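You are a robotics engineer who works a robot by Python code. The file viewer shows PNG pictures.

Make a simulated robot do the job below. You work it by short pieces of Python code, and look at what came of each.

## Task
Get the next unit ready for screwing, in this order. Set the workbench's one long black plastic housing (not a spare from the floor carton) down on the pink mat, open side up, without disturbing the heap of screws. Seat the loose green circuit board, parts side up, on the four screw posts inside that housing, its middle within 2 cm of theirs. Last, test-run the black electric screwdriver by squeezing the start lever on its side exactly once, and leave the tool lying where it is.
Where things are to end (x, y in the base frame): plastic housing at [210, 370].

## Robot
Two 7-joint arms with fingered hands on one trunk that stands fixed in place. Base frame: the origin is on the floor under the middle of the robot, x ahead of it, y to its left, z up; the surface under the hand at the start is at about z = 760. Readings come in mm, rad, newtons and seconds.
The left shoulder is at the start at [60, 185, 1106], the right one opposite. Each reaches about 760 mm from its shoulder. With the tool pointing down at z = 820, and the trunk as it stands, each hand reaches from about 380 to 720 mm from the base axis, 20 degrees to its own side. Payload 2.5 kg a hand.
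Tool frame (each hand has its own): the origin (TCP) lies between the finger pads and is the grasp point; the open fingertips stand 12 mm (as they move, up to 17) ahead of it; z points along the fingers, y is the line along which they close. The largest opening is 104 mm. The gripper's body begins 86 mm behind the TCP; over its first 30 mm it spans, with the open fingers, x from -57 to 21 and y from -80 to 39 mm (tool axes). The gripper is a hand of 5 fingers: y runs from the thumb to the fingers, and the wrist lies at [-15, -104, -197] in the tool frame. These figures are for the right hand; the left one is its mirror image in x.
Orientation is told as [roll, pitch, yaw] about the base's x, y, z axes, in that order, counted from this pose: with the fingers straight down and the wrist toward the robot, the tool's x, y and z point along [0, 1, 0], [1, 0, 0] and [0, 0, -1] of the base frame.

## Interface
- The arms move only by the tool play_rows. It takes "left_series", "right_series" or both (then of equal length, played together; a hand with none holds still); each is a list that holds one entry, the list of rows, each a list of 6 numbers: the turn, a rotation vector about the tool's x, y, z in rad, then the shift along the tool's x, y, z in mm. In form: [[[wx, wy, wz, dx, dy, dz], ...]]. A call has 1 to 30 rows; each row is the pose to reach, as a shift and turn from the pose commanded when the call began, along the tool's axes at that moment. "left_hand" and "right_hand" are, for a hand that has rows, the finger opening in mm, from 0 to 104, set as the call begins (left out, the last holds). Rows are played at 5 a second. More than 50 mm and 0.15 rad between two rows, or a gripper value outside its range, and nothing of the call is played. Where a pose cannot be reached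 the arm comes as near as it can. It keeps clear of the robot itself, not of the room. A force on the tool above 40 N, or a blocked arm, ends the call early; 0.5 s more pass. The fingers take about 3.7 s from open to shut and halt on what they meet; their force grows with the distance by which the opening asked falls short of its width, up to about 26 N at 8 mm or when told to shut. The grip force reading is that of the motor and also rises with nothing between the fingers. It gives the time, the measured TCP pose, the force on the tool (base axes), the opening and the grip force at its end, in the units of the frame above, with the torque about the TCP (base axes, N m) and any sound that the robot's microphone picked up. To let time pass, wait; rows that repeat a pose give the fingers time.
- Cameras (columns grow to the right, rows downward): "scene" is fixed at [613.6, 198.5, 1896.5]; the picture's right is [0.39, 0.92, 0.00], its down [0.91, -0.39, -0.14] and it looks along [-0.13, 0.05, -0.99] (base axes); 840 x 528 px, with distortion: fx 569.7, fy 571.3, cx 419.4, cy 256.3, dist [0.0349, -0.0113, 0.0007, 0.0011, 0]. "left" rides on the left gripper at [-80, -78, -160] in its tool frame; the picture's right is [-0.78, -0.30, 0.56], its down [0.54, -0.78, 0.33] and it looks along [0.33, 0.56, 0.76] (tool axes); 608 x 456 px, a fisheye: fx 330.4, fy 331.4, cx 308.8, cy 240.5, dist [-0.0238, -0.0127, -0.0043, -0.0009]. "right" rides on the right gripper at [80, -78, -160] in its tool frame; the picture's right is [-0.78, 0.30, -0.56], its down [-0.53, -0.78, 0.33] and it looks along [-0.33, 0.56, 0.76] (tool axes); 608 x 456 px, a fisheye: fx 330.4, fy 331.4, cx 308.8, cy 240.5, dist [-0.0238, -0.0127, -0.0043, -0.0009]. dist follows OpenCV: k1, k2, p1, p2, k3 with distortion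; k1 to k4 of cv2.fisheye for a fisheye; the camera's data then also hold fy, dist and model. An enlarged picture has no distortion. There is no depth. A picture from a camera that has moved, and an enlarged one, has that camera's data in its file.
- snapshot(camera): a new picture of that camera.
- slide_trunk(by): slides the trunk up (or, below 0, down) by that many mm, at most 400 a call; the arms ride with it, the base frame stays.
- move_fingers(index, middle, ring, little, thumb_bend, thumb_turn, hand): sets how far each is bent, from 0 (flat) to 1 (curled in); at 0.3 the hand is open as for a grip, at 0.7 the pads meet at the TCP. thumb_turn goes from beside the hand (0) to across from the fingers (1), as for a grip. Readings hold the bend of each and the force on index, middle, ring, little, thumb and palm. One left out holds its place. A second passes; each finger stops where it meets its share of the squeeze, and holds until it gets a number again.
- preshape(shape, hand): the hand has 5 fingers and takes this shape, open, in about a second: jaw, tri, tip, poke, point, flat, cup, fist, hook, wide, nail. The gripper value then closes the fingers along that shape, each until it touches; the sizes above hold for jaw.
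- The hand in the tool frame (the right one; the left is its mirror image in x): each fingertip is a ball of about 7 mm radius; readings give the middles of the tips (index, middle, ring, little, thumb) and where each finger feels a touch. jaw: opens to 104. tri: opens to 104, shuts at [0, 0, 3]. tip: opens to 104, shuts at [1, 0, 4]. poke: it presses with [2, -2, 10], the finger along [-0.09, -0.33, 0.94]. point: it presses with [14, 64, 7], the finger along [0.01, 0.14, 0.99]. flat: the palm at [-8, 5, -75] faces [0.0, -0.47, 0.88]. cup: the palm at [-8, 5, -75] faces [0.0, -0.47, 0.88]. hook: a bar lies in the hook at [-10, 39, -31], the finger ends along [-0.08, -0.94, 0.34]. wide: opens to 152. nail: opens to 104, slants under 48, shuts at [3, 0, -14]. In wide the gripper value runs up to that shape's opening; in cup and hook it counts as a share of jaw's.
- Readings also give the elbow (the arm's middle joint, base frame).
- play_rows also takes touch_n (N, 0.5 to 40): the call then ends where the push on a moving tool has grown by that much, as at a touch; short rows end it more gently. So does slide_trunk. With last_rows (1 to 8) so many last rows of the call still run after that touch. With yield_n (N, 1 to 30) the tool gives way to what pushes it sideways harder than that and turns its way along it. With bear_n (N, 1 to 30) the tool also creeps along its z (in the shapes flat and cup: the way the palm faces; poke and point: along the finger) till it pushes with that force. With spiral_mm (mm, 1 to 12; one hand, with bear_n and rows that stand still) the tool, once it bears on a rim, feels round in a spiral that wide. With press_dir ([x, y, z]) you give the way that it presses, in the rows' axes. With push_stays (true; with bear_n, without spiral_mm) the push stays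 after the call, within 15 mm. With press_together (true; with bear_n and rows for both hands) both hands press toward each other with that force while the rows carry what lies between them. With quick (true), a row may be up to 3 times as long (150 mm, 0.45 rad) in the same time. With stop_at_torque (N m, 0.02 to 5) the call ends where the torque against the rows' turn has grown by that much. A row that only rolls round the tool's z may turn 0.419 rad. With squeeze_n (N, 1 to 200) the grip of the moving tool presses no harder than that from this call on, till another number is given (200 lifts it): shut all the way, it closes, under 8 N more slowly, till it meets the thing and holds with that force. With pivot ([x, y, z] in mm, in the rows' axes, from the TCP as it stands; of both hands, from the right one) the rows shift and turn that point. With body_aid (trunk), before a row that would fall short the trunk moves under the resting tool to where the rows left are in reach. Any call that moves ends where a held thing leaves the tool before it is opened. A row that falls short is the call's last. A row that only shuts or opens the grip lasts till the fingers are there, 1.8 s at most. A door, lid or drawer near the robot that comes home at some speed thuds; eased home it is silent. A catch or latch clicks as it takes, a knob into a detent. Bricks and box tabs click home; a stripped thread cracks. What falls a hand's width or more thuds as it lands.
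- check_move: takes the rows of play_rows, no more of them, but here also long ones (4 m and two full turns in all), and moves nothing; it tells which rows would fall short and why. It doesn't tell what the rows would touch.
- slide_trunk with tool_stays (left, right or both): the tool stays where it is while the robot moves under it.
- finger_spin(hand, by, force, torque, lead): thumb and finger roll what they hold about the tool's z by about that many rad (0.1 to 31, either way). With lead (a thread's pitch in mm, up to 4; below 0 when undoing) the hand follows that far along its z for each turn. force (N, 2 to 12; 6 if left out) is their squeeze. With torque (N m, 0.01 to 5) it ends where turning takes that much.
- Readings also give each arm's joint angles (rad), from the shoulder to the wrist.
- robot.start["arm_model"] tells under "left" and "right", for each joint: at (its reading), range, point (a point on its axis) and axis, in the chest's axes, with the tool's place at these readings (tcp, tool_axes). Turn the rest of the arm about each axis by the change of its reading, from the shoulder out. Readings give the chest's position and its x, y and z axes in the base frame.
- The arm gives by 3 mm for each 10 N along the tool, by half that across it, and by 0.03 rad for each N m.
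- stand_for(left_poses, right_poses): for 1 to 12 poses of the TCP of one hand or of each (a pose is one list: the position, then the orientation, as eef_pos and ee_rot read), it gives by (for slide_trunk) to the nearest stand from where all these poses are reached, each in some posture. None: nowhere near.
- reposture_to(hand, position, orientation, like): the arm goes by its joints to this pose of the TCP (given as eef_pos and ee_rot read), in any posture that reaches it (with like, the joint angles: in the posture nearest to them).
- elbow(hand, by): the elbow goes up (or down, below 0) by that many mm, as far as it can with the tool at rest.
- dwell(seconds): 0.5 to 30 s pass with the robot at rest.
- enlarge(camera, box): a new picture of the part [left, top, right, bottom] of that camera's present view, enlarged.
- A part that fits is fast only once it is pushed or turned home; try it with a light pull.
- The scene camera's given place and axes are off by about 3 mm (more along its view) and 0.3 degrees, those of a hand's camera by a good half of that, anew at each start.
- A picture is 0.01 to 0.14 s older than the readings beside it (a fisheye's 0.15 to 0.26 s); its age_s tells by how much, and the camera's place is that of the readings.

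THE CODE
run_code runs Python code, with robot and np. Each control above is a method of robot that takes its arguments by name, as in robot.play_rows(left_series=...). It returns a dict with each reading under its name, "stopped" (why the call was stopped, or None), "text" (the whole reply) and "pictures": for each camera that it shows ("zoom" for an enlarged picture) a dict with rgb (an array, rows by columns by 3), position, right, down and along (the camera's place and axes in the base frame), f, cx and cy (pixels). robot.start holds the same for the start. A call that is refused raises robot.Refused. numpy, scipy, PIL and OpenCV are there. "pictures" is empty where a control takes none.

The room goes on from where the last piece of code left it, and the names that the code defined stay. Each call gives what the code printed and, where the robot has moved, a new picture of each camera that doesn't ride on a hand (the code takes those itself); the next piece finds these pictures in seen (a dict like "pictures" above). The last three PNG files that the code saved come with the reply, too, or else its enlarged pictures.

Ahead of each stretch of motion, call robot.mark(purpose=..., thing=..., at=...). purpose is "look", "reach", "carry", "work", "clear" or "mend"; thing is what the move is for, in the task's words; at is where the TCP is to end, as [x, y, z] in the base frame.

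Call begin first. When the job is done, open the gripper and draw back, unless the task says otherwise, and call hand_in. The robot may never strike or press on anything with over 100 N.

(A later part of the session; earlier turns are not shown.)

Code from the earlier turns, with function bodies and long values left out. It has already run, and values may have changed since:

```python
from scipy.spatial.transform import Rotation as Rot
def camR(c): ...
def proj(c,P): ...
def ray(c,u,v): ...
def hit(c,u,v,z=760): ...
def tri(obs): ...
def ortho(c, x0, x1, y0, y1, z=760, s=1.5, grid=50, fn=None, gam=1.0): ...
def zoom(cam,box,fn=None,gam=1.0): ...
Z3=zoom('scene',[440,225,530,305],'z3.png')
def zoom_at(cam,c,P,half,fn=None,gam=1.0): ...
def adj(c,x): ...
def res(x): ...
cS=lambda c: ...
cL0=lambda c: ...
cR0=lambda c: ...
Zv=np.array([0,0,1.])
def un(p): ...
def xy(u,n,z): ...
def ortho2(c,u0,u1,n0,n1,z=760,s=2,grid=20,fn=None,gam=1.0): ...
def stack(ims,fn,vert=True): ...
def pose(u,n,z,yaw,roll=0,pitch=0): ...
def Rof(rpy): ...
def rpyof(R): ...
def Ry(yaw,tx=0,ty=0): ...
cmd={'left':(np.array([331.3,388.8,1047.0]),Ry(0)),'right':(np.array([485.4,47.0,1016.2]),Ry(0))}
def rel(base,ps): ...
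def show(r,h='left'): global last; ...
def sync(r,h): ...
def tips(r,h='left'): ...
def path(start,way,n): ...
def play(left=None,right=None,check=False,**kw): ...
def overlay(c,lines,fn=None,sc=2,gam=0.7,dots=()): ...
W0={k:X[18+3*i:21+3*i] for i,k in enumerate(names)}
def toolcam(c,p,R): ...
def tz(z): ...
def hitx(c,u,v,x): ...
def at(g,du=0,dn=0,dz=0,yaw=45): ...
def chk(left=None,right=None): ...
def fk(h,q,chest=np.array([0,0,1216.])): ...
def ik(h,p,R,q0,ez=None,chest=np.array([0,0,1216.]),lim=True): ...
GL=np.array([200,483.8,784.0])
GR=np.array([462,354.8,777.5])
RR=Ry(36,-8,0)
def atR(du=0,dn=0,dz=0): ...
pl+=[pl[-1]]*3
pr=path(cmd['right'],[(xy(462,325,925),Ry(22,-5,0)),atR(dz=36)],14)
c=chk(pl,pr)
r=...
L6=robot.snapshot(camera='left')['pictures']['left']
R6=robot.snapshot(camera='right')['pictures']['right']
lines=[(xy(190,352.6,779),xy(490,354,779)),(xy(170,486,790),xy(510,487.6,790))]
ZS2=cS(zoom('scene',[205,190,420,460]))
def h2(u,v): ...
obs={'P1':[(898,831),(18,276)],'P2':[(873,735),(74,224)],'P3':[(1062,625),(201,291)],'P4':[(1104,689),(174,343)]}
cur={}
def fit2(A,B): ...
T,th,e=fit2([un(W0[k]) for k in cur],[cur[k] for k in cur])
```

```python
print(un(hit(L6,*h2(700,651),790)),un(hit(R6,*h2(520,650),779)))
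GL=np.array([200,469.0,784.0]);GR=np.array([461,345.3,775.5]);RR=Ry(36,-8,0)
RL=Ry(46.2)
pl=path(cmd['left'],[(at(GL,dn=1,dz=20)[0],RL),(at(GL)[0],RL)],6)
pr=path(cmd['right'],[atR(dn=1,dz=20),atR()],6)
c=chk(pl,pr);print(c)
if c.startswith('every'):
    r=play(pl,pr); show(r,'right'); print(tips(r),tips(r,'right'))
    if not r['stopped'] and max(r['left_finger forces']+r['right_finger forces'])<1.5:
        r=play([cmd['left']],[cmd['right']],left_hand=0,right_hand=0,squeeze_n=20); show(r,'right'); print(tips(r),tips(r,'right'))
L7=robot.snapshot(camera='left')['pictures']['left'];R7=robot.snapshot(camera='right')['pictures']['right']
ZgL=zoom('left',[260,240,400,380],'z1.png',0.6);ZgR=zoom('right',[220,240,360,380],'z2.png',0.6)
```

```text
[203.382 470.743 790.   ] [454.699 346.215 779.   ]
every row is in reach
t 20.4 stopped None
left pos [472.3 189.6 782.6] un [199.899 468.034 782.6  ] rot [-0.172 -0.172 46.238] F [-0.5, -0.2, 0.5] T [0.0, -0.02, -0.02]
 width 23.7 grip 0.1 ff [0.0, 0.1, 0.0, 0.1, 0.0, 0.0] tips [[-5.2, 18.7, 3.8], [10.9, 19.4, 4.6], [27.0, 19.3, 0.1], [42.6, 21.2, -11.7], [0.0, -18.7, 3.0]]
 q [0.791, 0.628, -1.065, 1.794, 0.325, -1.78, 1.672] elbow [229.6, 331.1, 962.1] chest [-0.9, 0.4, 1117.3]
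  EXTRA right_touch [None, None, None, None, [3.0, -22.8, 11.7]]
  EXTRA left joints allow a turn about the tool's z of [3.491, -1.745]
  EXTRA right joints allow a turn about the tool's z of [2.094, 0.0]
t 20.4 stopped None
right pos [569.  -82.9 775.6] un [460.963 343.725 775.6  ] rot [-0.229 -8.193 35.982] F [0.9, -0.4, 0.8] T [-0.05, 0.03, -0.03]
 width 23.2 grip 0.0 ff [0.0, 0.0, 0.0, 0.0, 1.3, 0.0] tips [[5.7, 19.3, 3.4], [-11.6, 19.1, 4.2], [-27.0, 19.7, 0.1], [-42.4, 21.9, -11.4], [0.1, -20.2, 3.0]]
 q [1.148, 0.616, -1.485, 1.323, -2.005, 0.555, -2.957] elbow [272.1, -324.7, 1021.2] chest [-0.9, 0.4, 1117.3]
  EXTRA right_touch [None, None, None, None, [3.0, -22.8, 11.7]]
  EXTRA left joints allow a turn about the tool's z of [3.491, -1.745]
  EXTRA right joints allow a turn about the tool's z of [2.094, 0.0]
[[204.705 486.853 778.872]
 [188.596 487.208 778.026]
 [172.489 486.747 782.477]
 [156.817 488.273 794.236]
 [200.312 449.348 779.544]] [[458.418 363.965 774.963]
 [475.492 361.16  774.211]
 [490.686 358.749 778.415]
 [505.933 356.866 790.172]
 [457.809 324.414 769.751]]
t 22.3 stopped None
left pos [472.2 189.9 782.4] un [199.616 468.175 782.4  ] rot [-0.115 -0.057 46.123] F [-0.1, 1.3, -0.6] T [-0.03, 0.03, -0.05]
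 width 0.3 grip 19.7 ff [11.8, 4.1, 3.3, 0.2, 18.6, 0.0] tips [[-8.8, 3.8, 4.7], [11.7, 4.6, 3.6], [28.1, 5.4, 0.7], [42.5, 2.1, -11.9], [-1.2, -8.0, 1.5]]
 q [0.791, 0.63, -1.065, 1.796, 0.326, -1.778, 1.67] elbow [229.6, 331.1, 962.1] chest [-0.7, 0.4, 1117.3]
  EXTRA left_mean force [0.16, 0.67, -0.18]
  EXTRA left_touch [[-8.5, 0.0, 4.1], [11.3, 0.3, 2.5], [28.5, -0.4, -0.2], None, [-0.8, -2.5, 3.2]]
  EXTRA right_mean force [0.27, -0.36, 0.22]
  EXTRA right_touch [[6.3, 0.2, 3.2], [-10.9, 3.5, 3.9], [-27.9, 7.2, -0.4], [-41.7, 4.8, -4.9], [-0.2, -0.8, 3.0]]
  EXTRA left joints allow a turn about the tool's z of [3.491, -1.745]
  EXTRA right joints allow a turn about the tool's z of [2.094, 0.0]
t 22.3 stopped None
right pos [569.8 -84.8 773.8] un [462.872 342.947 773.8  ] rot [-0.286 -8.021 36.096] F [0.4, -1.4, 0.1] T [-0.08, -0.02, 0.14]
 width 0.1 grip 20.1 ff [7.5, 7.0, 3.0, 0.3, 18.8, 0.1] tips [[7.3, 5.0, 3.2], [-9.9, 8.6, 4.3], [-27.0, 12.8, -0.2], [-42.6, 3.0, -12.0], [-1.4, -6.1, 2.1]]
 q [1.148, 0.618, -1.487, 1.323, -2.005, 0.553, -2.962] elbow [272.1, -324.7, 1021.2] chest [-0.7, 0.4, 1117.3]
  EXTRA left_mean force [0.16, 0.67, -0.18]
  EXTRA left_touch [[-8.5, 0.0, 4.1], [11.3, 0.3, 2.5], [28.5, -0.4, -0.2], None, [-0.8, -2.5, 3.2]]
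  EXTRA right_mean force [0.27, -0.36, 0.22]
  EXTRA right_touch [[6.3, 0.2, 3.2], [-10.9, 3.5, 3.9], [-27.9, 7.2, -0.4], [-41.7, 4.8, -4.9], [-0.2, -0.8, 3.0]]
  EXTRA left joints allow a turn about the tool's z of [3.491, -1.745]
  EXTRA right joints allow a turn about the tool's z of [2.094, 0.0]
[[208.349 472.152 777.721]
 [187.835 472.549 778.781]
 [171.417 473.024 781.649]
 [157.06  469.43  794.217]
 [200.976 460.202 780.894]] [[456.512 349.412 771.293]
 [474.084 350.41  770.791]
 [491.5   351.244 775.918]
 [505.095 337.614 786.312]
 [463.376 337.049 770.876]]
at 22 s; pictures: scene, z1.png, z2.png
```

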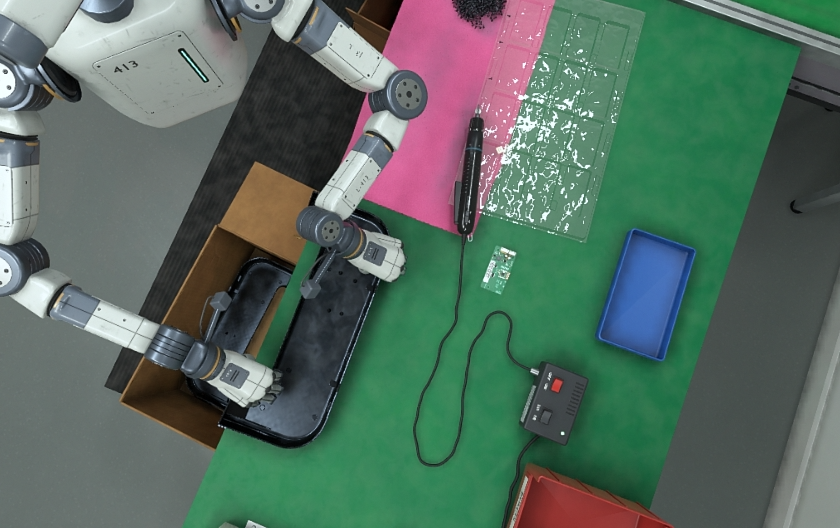

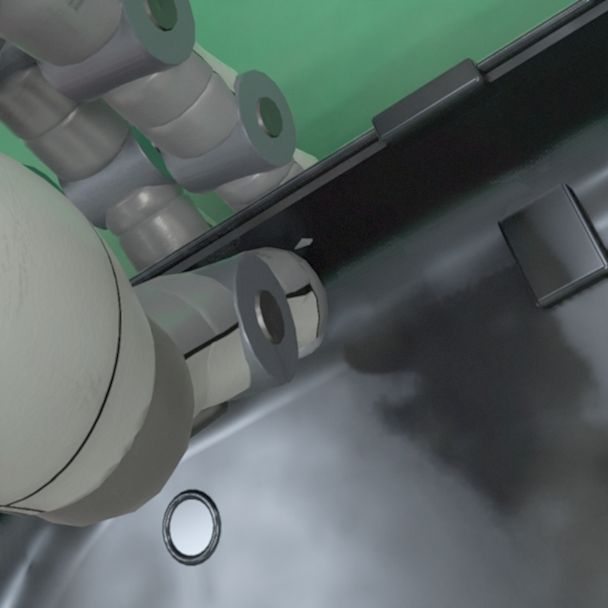

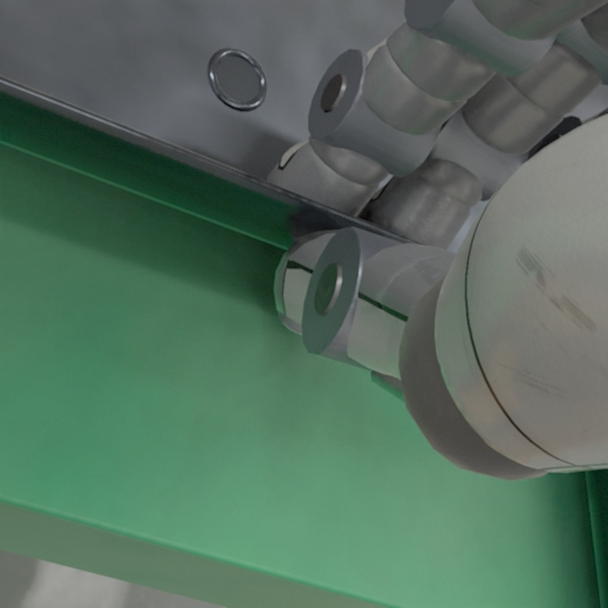

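```python
ZS3=cS(zoom('scene',[205,190,420,460]))
ortho2(ZS3,80,600,270,530,z=790,s=3,fn='o1.png',gam=0.6)
G0={h:cmd[h] for h in cmd}; C0=xy(339,379,760)
def carry(n,way,start):
    ps=path(start,way,n);out={}
    for h in G0:
        out[h]=[(p+R@(G0[h][0]-C0),R@G0[h][1]) for p,R in ps]
    return out['left'],out['right']
def Rz(d): return Rot.from_euler('z',d,degrees=True).as_matrix()
H0=(C0,Rz(0));H1=(xy(333,382,788),Rz(0))
robot.mark(purpose='carry',thing='plastic housing',at=[float(v) for v in xy(-241,490,786)])
pl,pr=carry(4,[H1],H0);c=chk(pl,pr);print(c)
if c.startswith('every'):
    r=play(pl,pr);show(r,'right')
L8=robot.snapshot(camera='left')['pictures']['left'];R8=robot.snapshot(camera='right')['pictures']['right']
stack([overlay(L7,[],sc=1.3,gam=.6),overlay(L8,[],sc=1.3,gam=.6)],'l.png',False)
stack([overlay(R7,[],sc=1.3,gam=.6),overlay(R8,[],sc=1.3,gam=.6)],'r.png',False)
```

```text
every row is in reach
t 23.6 stopped None
left pos [471.5 196.9 811.5] un [194.172 472.63  811.5  ] rot [-0.229 -0.057 46.009] F [-0.1, -0.6, -0.9] T [0.01, -0.03, -0.14]
 width 0.3 grip 20.4 ff [11.1, 5.0, 3.4, 0.4, 18.5, 0.1] tips [[-1.9, 3.7, 4.0], [11.7, 4.6, 3.6], [28.1, 5.4, 0.7], [42.5, 2.1, -11.9], [-0.3, -7.9, 2.0]]
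 q [0.843, 0.672, -1.044, 1.861, 0.391, -1.836, 1.653] elbow [231.1, 339.1, 976.3] chest [-0.6, 0.4, 1116.8]
  EXTRA left_touch [[-1.5, 0.6, 2.6], [10.1, 0.6, 2.5], [26.3, 0.3, -0.8], [42.1, -1.7, -7.9], [-0.1, -4.4, 3.0]]
  EXTRA right_touch [[5.2, 1.1, 1.9], [-11.0, 3.9, 4.0], [-27.7, 7.7, -0.4], None, [1.0, -0.5, 3.0]]
  EXTRA left joints allow a turn about the tool's z of [4.014, -1.571]
  EXTRA right joints allow a turn about the tool's z of [2.269, 0.0]
t 23.6 stopped None
right pos [568.6 -76.2 802.7] un [455.942 348.179 802.7  ] rot [-0.286 -8.136 36.211] F [-0.2, 0.1, -1.7] T [-0.01, -0.03, 0.15]
 width 0.1 grip 19.8 ff [7.9, 7.2, 3.4, 0.1, 18.7, 0.0] tips [[7.3, 5.0, 3.2], [-9.9, 8.6, 4.3], [-27.0, 12.8, -0.2], [-42.6, 3.0, -12.0], [-0.3, -6.1, 2.9]]
 q [1.196, 0.637, -1.471, 1.398, -2.021, 0.621, -2.906] elbow [272.9, -325.4, 1029.8] chest [-0.6, 0.4, 1116.8]
  EXTRA left_touch [[-1.5, 0.6, 2.6], [10.1, 0.6, 2.5], [26.3, 0.3, -0.8], [42.1, -1.7, -7.9], [-0.1, -4.4, 3.0]]
  EXTRA right_touch [[5.2, 1.1, 1.9], [-11.0, 3.9, 4.0], [-27.7, 7.7, -0.4], None, [1.0, -0.5, 3.0]]
  EXTRA left joints allow a turn about the tool's z of [4.014, -1.571]
  EXTRA right joints allow a turn about the tool's z of [2.269, 0.0]
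at 24 s; pictures: scene, o1.png, l.png, r.png
```

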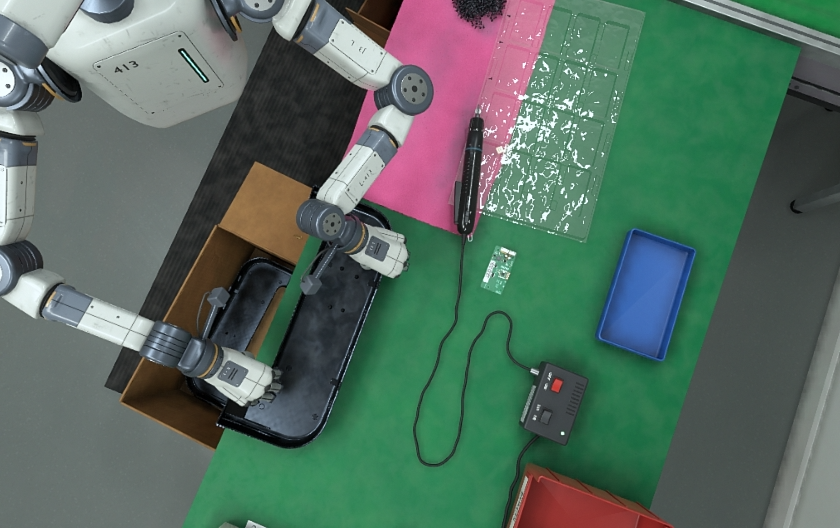

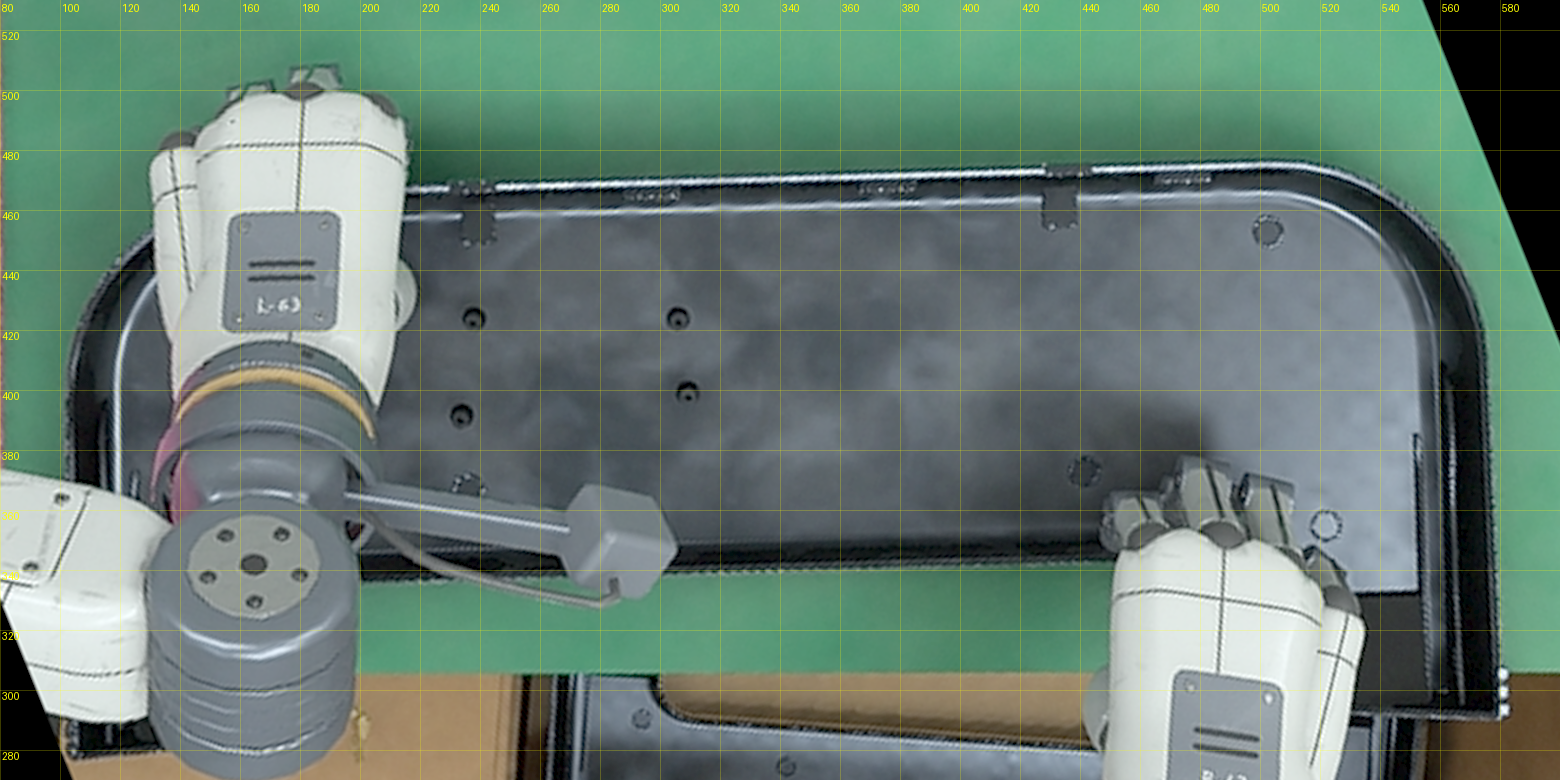

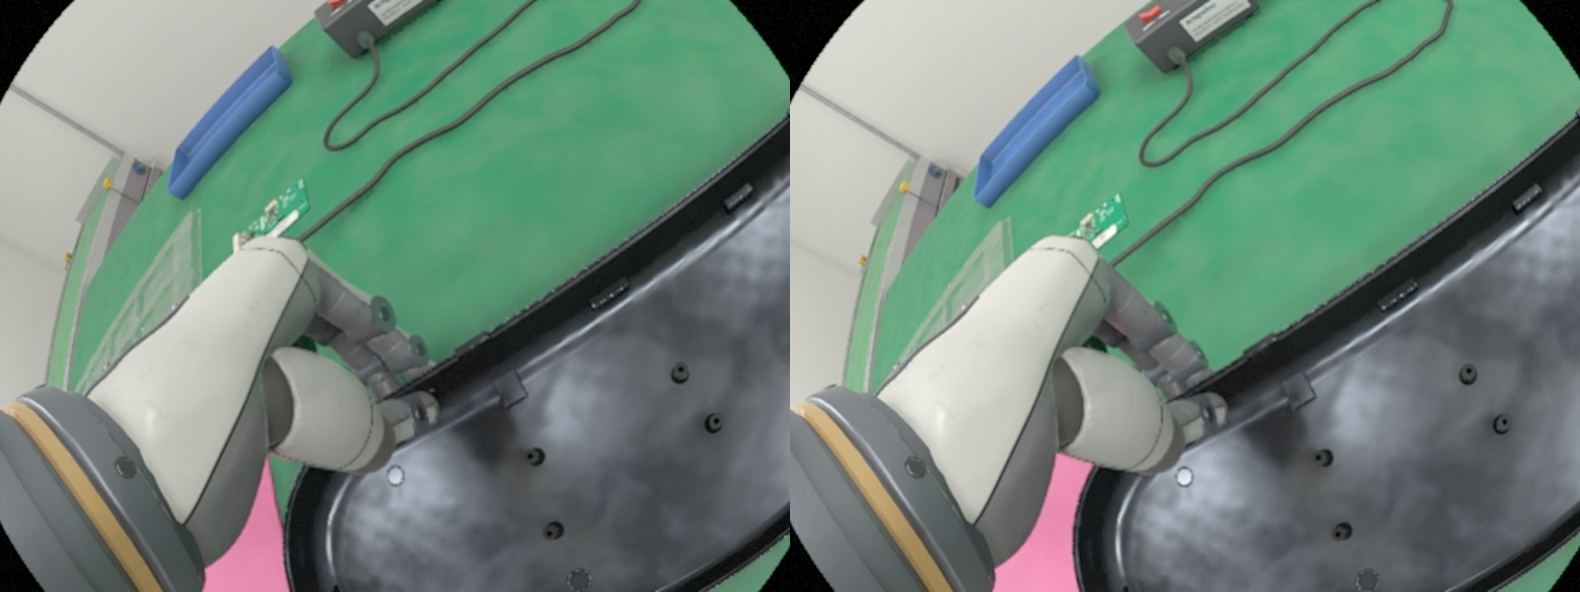

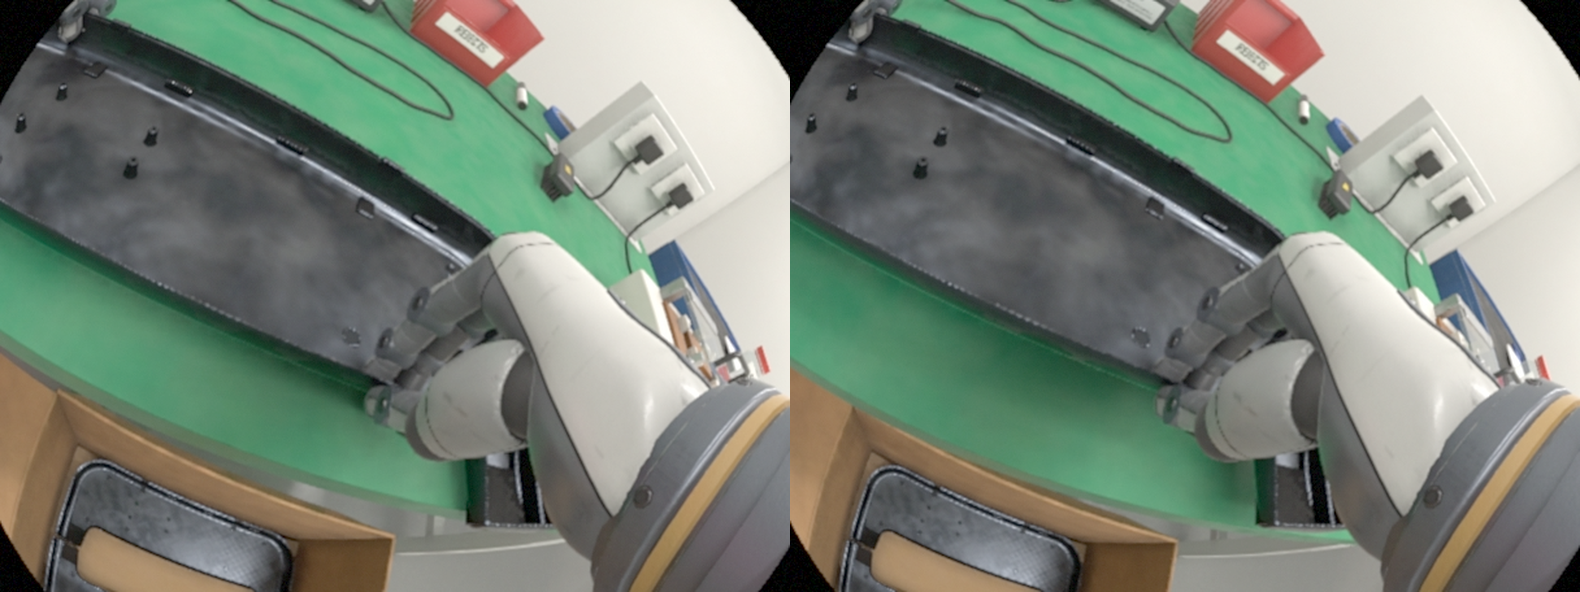

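```python
H2=(xy(-102,398,776),Rz(-1.5))
pl,pr=carry(16,[(xy(120,388,790),Rz(-0.8)),(xy(-50,393,788),Rz(-1.4)),H2],H1);c=chk(pl,pr);print(c)
if c.startswith('every'):
    r=play(pl,pr);show(r,'right')
L9=robot.snapshot(camera='left')['pictures']['left'];R9=robot.snapshot(camera='right')['pictures']['right']
stack([overlay(L9,[],sc=1.3,gam=.6),overlay(R9,[],sc=1.3,gam=.6)],'l.png',False)
Z9=cS(zoom('scene',[310,0,540,250]))
ortho2(Z9,-420,160,280,600,z=806,s=2.6,fn='o1.png',gam=0.7)
z=zoom_at('left',L9,xy(-350,440,770),70,'z1.png',0.7)
```

```text
every row is in reach
t 28.3 stopped None
left pos [178.9 516.9 799.8] un [-239.002  492.005  799.8  ] rot [-0.286 -0.057 44.748] F [-1.1, 1.4, -1.3] T [-0.05, 0.0, -0.09]
 width 0.3 grip 20.8 ff [11.5, 3.7, 4.0, 0.2, 18.0, 0.0] tips [[-8.5, 3.8, 3.9], [12.7, 4.8, 2.9], [27.7, 5.4, 1.0], [42.5, 2.1, -11.9], [-1.3, -7.7, 2.2]]
 q [-0.716, 0.339, 1.152, 2.108, 0.757, -1.269, 0.134] elbow [-95.0, 293.0, 922.0] chest [-0.8, 0.7, 1116.9]
  EXTRA left_touch [[-8.7, -0.2, 4.3], [10.9, 0.7, 3.1], [26.7, 0.3, 0.2], None, [-1.0, -3.1, 2.7]]
  EXTRA right_touch [[5.6, -0.7, 2.6], [-10.6, 2.9, 4.6], [-28.0, 6.4, 0.3], [-40.8, 5.0, -4.9], [0.7, -2.5, 2.8]]
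  EXTRA left joints allow a turn about the tool's z of [3.316, -1.92]
  EXTRA right joints allow a turn about the tool's z of [0.0, -1.047]
t 28.3 stopped None
right pos [269.  240.8 789.9] un [ 19.94  360.483 789.9  ] rot [-0.057 -8.079 34.721] F [-0.3, -0.5, -1.6] T [-0.1, -0.06, 0.19]
 width 0.1 grip 19.5 ff [6.1, 7.4, 4.0, 1.6, 19.1, 0.1] tips [[6.0, 5.7, 2.6], [-11.5, 8.0, 4.2], [-28.3, 11.7, 0.0], [-41.0, 2.8, -12.1], [-0.3, -6.1, 2.9]]
 q [1.038, -0.309, -1.82, 1.672, -2.864, 1.473, -1.651] elbow [273.9, -83.7, 984.6] chest [-0.8, 0.7, 1116.9]
  EXTRA left_touch [[-8.7, -0.2, 4.3], [10.9, 0.7, 3.1], [26.7, 0.3, 0.2], None, [-1.0, -3.1, 2.7]]
  EXTRA right_touch [[5.6, -0.7, 2.6], [-10.6, 2.9, 4.6], [-28.0, 6.4, 0.3], [-40.8, 5.0, -4.9], [0.7, -2.5, 2.8]]
  EXTRA left joints allow a turn about the tool's z of [3.316, -1.92]
  EXTRA right joints allow a turn about the tool's z of [0.0, -1.047]
at 28 s; pictures: scene, l.png, o1.png, z1.png
```

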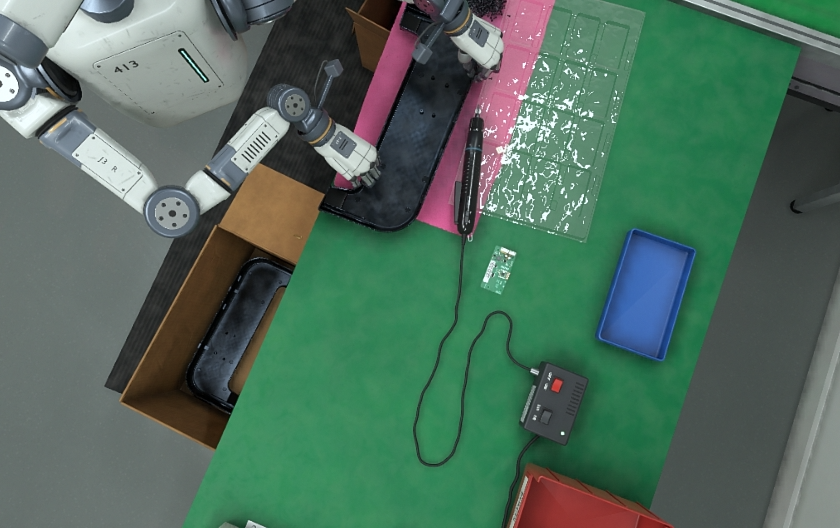

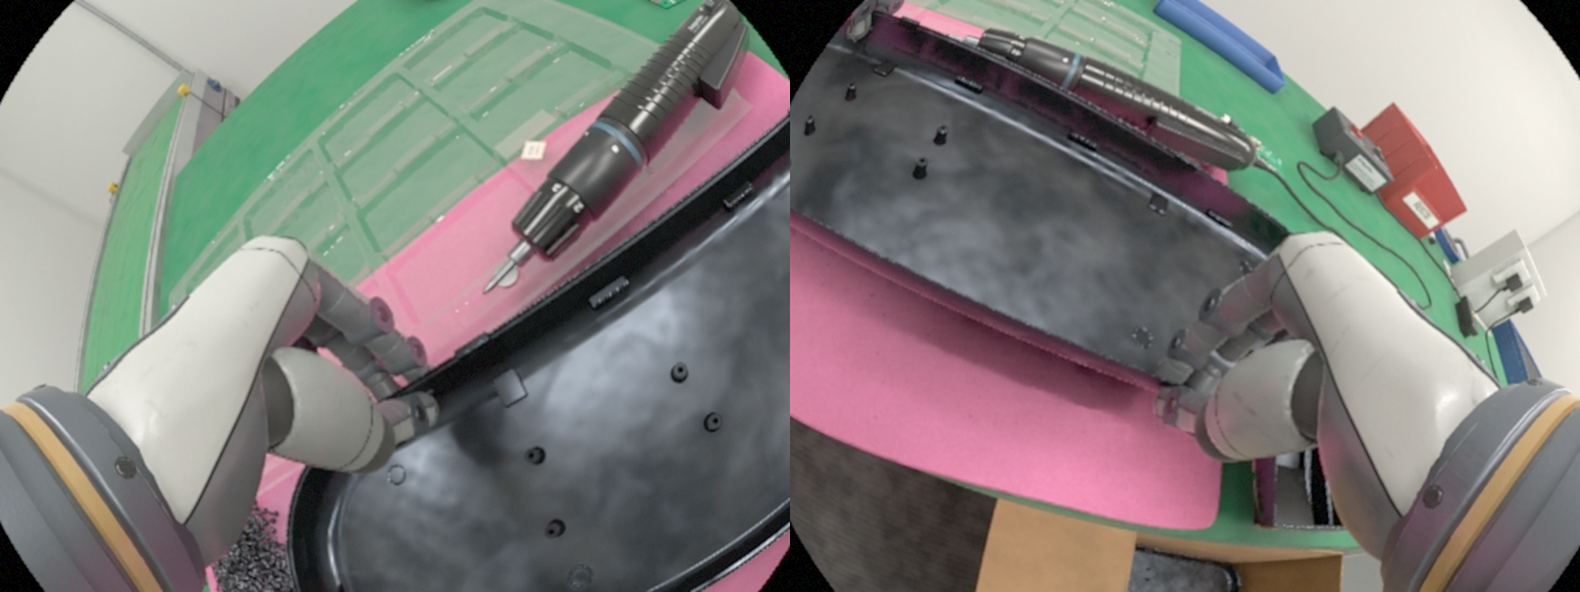

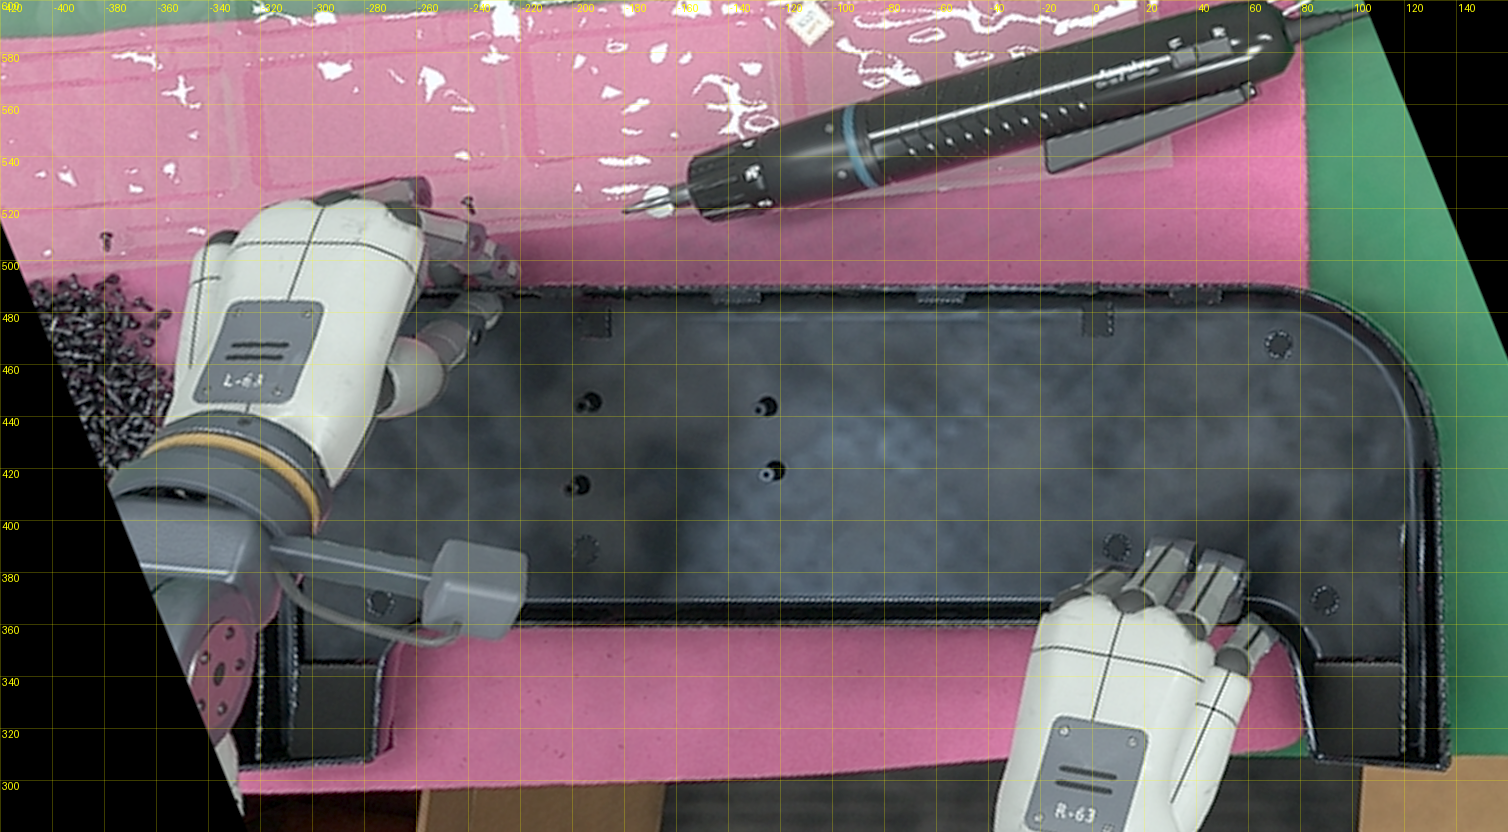

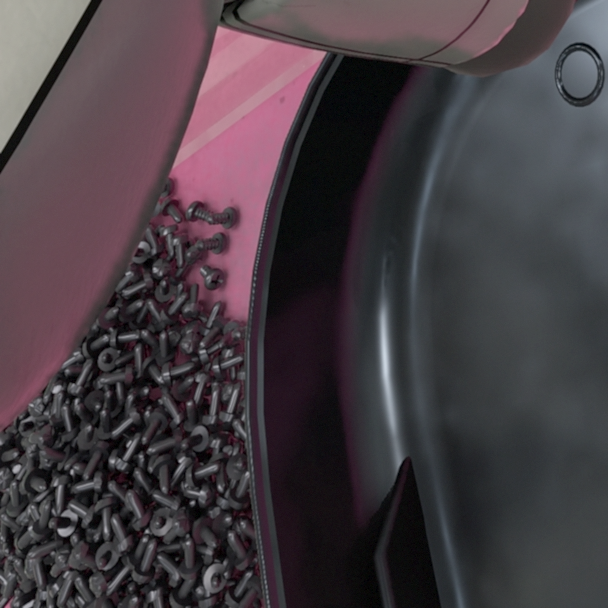

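```python
H3=(xy(-102,399,761),Rz(-1.5))
pl,pr=carry(4,[H3],H2);c=chk(pl,pr);print(c)
if c.startswith('every'):
    r=play(pl,pr,touch_n=4);show(r,'right');print(tips(r),tips(r,'right'))
L9=robot.snapshot(camera='left')['pictures']['left'];R9=robot.snapshot(camera='right')['pictures']['right']
ZL9=zoom_at('left',L9,xy(0,555,792),50,'z1.png',0.6)
ZR9=zoom_at('right',R9,xy(10,555,792),60,'z2.png',0.6)
z=zoom_at('right',R9,xy(10,350,765),80,'z3.png',0.7)
```

```text
every row is in reach
t 29.8 stopped stopped in row 4 (right hand): the force on the tool changed by as much as was asked; the commanded pose now lies on the row's line, as far along as the tool got
left pos [179.9 516.3 786. ] un [-237.871  492.288  786.   ] rot [-0.229  0.057 44.633] F [1.3, -0.1, -0.2] T [-0.01, -0.01, -0.09]
 width 0.3 grip 20.3 ff [11.7, 3.5, 3.6, 0.5, 18.0, 0.0] tips [[-2.3, 4.1, 4.2], [11.6, 5.3, 3.8], [27.7, 5.4, 1.0], [44.4, 1.1, -13.0], [0.4, -7.7, 3.0]]
 q [-0.703, 0.323, 1.117, 2.082, 0.733, -1.232, 0.119] elbow [-94.3, 287.8, 917.5] chest [-0.8, 0.4, 1117.0]
  EXTRA left_touch [[-2.1, 0.4, 3.4], [10.4, 1.4, 2.1], [26.5, 0.0, -0.3], [42.9, -2.3, -7.9], [1.0, -2.7, 3.8]]
  EXTRA right_touch [[4.5, 0.7, 3.7], [-11.0, 2.7, 4.4], [-27.9, 7.2, 0.3], None, [1.1, -0.9, 3.3]]
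  EXTRA left joints allow a turn about the tool's z of [3.316, -1.92]
  EXTRA right joints allow a turn about the tool's z of [0.0, -1.047]
  EXTRA stopped in row 4 (right hand) the force on the tool changed by as much as was asked; the commanded pose now lies on the row's line, as far along as the tool got
t 29.8 stopped stopped in row 4 (right hand): the force on the tool changed by as much as was asked; the commanded pose now lies on the row's line, as far along as the tool got
right pos [269.1 242.7 779.1] un [ 18.668 361.897 779.1  ] rot [ 0.115 -8.136 34.664] F [-0.6, 0.2, 0.7] T [-0.02, -0.01, 0.19]
 width 0.1 grip 19.3 ff [6.4, 7.8, 3.7, 0.0, 18.7, 0.0] tips [[5.6, 4.8, 2.0], [-11.5, 8.0, 4.2], [-27.0, 10.5, 0.2], [-42.6, 2.6, -12.2], [-0.3, -6.1, 2.9]]
 q [1.051, -0.318, -1.868, 1.641, -2.859, 1.431, -1.607] elbow [275.0, -80.3, 987.1] chest [-0.8, 0.4, 1117.0]
  EXTRA left_touch [[-2.1, 0.4, 3.4], [10.4, 1.4, 2.1], [26.5, 0.0, -0.3], [42.9, -2.3, -7.9], [1.0, -2.7, 3.8]]
  EXTRA right_touch [[4.5, 0.7, 3.7], [-11.0, 2.7, 4.4], [-27.9, 7.2, 0.3], None, [1.1, -0.9, 3.3]]
  EXTRA left joints allow a turn about the tool's z of [3.316, -1.92]
  EXTRA right joints allow a turn about the tool's z of [0.0, -1.047]
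  EXTRA stopped in row 4 (right hand) the force on the tool changed by as much as was asked; the commanded pose now lies on the row's line, as far along as the tool got
[[-235.528  496.369  781.805]
 [-249.421  497.658  782.148]
 [-265.531  497.864  784.884]
 [-282.314  493.685  798.821]
 [-238.308  484.587  783.006]] [[ 14.058 367.854 777.811]
 [ 31.501 368.214 776.052]
 [ 47.1   367.314 780.335]
 [ 60.754 355.095 791.461]
 [ 17.947 356.308 775.365]]
at 30 s; pictures: scene, z1.png, z2.png, z3.png
```

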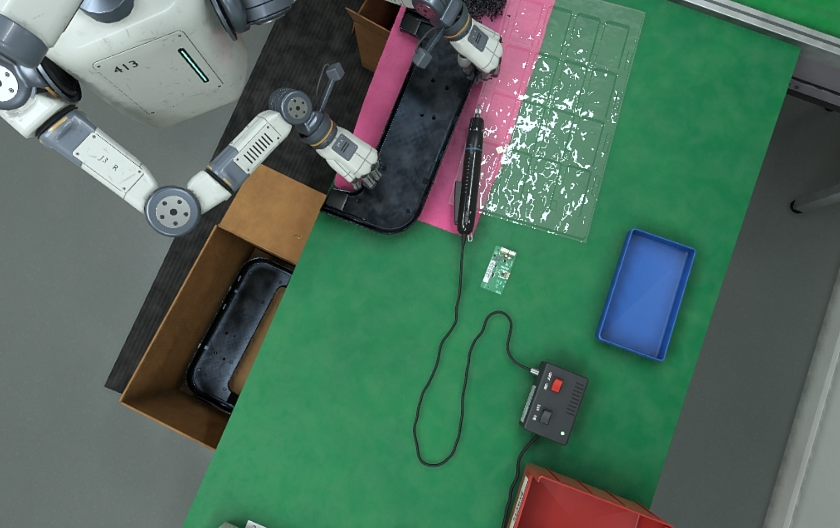

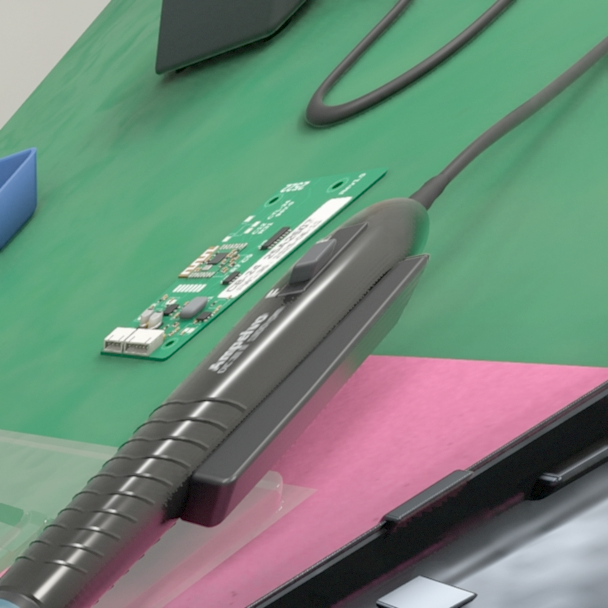

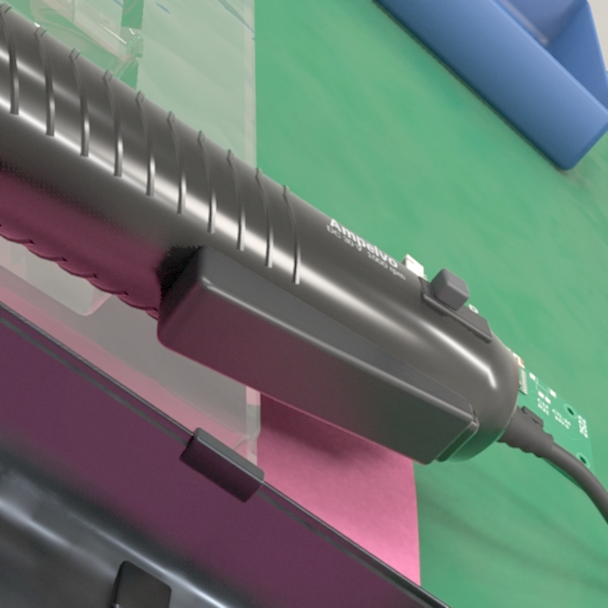

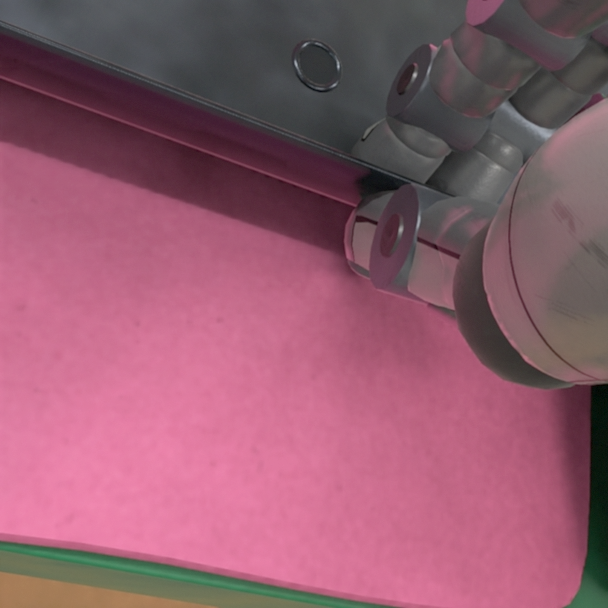

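```python
bc=np.array([un(hit(cS(Z3),u,v,762.2)) for u,v in ((494,132),(633,183),(526,462),(387,407))]);print(bc,bc.mean(0),[np.linalg.norm(bc[i]-bc[i-1]) for i in range(4)])
d=(bc[2]+bc[3]-bc[0]-bc[1]);print('angle',np.degrees(np.arctan2(d[1],d[0])))
holes=[un(W0[k]) for k in 'ABCD'];posts0=[un(W0[k]) for k in('P1','P2','P3','P4')]
Tb,th,e=fit2(holes,posts0);print(np.array(holes),th,e,Tb(bc.mean(0)),np.mean(posts0,0))
pL,RL_=cmd['left'];pR,RR_=cmd['right']
l=[(pL+45*Zv,RL_),(xy(-100,580,860),Ry(45)),(xy(103,680,790),Ry(47)),(xy(103,680,750),Ry(47)),(xy(103,680,830),Ry(47)),(xy(-100,490,830),Ry(45)),(xy(-172,428,810),Ry(45)),(xy(-172,428,762),Ry(45)),(xy(-172,428,830),Ry(45)),(xy(-10,560,840),Ry(59)),(xy(-10,560,795),Ry(59)),(xy(-10,560,900),Ry(59))]
rr=[(pR+45*Zv,RR_),(xy(200,340,870),RR_)]+[(xy(300,330,900),RR_)]*10
print(chk(l,rr))
```

```text
[[ 63.703 656.537 762.2  ]
 [ 62.574 701.551 762.2  ]
 [154.502 701.4   762.2  ]
 [154.641 656.425 762.2  ]] [108.855 678.978 762.2  ] [np.float64(90.9384663957304), np.float64(45.02811420090075), np.float64(91.92744767436099), np.float64(44.97539850057278)]
angle -0.0824040964075911
[[ 71.4   663.084 762.392]
 [ 75.486 696.403 762.39 ]
 [144.863 696.863 762.286]
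 [148.443 671.68  762.377]] -1.9960724684495723 0.11372007581817911 [271.164 429.33 ] [272.461 432.316 771.015]
every row is in reach
at 34 s; pictures: scene
```

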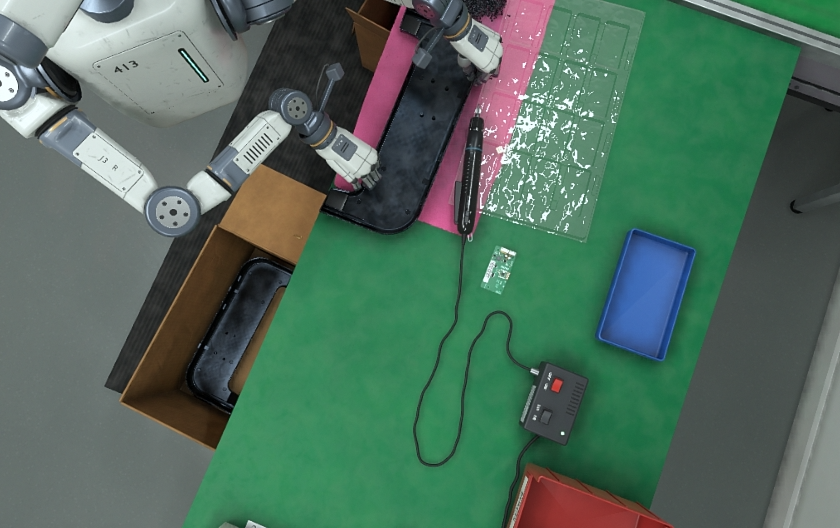

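```python
robot.mark(purpose='clear',thing='plastic housing',at=[float(v) for v in xy(-225,505,860)])
r=play([cmd['left']],[cmd['right']],left_hand=13,right_hand=20);show(r,'right')
if max(r['left_finger forces']+r['right_finger forces'])<1.5:
    pl=path(cmd['left'],[(pL+28*Zv,RL_),(xy(-225,505,860),Ry(45))],8)
    pr=path(cmd['right'],[(pR+30*Zv,RR_),(xy(45,358,842),RR_),(xy(170,345,870),RR_)],8)
    print([un(p).round() for p,R in pr]);c=chk(pl,pr);print(c)
    if c.startswith('every'):
        r=play(pl,pr);show(r,'right')
        robot.mark(purpose='reach',thing='green circuit board',at=[float(v) for v in xy(104,679,755)])
        r=robot.preshape(shape='nail',hand='left');show(r)
L10=robot.snapshot(camera='left')['pictures']['left'];overlay(L10,[],'l.png',gam=.6)
ZP=zoom_at('left',L10,xy(-170,430,774),55,'z1.png',0.5)
```

```text
t 35.6 stopped None
left pos [179.  517.8 786.5] un [-239.568  492.712  786.5  ] rot [-0.229  0.115 44.92 ] F [0.1, 0.2, 0.3] T [0.01, 0.01, -0.01]
 width 13.5 grip 0.0 ff [0.0, 0.1, 0.0, 0.0, 0.0, 0.0] tips [[-6.3, 13.4, 3.8], [10.9, 14.4, 3.8], [26.6, 14.8, 0.3], [43.0, 16.1, -12.9], [-0.1, -15.1, 3.4]]
 q [-0.703, 0.321, 1.119, 2.084, 0.731, -1.232, 0.12] elbow [-95.8, 286.4, 917.1] chest [-0.8, 0.4, 1117.1]
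  EXTRA left_mean force [0.04, 0.64, -0.39]
  EXTRA right_mean force [0.15, -0.83, 0.37]
  EXTRA right_touch [None, None, None, None, [3.0, -22.3, 11.6]]
  EXTRA left joints allow a turn about the tool's z of [3.316, -1.92]
  EXTRA right joints allow a turn about the tool's z of [0.0, -1.047]
t 35.6 stopped None
right pos [269.1 242.4 779.5] un [ 18.88  361.685 779.5  ] rot [ 0.229 -8.079 34.435] F [-0.3, -0.8, 1.5] T [0.01, 0.02, 0.01]
 width 20.0 grip 0.0 ff [0.0, 0.0, 0.1, 0.0, 0.6, 0.0] tips [[6.1, 17.6, 3.6], [-11.1, 16.3, 4.0], [-28.5, 18.0, -0.4], [-42.0, 19.8, -12.2], [0.1, -18.1, 3.3]]
 q [1.051, -0.319, -1.866, 1.641, -2.859, 1.435, -1.604] elbow [272.1, -82.6, 984.2] chest [-0.8, 0.4, 1117.1]
  EXTRA left_mean force [0.04, 0.64, -0.39]
  EXTRA right_mean force [0.15, -0.83, 0.37]
  EXTRA right_touch [None, None, None, None, [3.0, -22.3, 11.6]]
  EXTRA left joints allow a turn about the tool's z of [3.316, -1.92]
  EXTRA right joints allow a turn about the tool's z of [0.0, -1.047]
[array([ 19., 362., 787.]), array([ 19., 362., 808.]), array([ 39., 359., 838.]), array([ 67., 355., 852.]), array([ 99., 352., 862.]), array([136., 348., 868.]), array([161., 346., 870.]), array([170., 345., 870.])]
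every row is in reach
t 37.7 stopped None
left pos [197.  515.8 859.2] un [-225.426  504.026  859.2  ] rot [-0.229  0.115 44.92 ] F [-0.7, -0.7, 0.4] T [0.03, -0.01, 0.0]
 width 13.5 grip 0.0 ff [0.0, 0.1, 0.0, 0.0, 0.0, 0.0] tips [[-6.3, 13.4, 3.8], [10.9, 14.4, 3.8], [26.6, 14.8, 0.3], [43.0, 16.1, -12.9], [0.8, -13.9, 2.9]]
 q [-0.707, 0.49, 1.244, 2.187, 0.824, -1.464, 0.257] elbow [-83.9, 330.5, 937.3] chest [-0.8, 0.4, 1117.0]
  EXTRA left joints allow a turn about the tool's z of [3.316, -0.873]
  EXTRA right joints allow a turn about the tool's z of [1.745, -0.873]
t 37.7 stopped None
right pos [363.6 122.8 871.9] un [170.271 343.937 871.9  ] rot [ 0.229 -8.079 34.435] F [-0.9, 0.1, -0.2] T [-0.02, -0.02, 0.0]
 width 19.8 grip 0.1 ff [0.1, 0.0, 0.1, 0.1, 0.1, 0.0] tips [[6.1, 17.6, 3.6], [-11.1, 16.3, 4.0], [-28.5, 18.0, -0.4], [-42.0, 19.8, -12.2], [0.1, -18.1, 3.3]]
 q [1.265, 0.204, -1.573, 2.058, -2.615, 1.398, -1.862] elbow [316.1, -218.8, 1036.0] chest [-0.8, 0.4, 1117.0]
  EXTRA left joints allow a turn about the tool's z of [3.316, -0.873]
  EXTRA right joints allow a turn about the tool's z of [1.745, -0.873]
t 38.6 stopped None
left pos [197.4 515.5 859.3] un [-224.931  504.096  859.3  ] rot [-0.229  0.    44.92 ] F [0.5, 0.4, 0.9] T [-0.06, -0.01, 0.01]
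 width 97.9 grip 0.0 ff [0.1, 0.0, 0.1, 0.1, 0.1, 0.0] tips [[-2.2, 56.8, 3.2], [9.6, -4.9, -43.9], [25.1, -8.1, -52.0], [35.6, -9.0, -57.2], [0.3, -58.2, 2.8]]
 q [-0.707, 0.494, 1.244, 2.183, 0.826, -1.464, 0.257] elbow [-82.2, 330.6, 938.4] chest [-0.8, 0.4, 1117.0]
at 39 s; pictures: scene, l.png, z1.png
```

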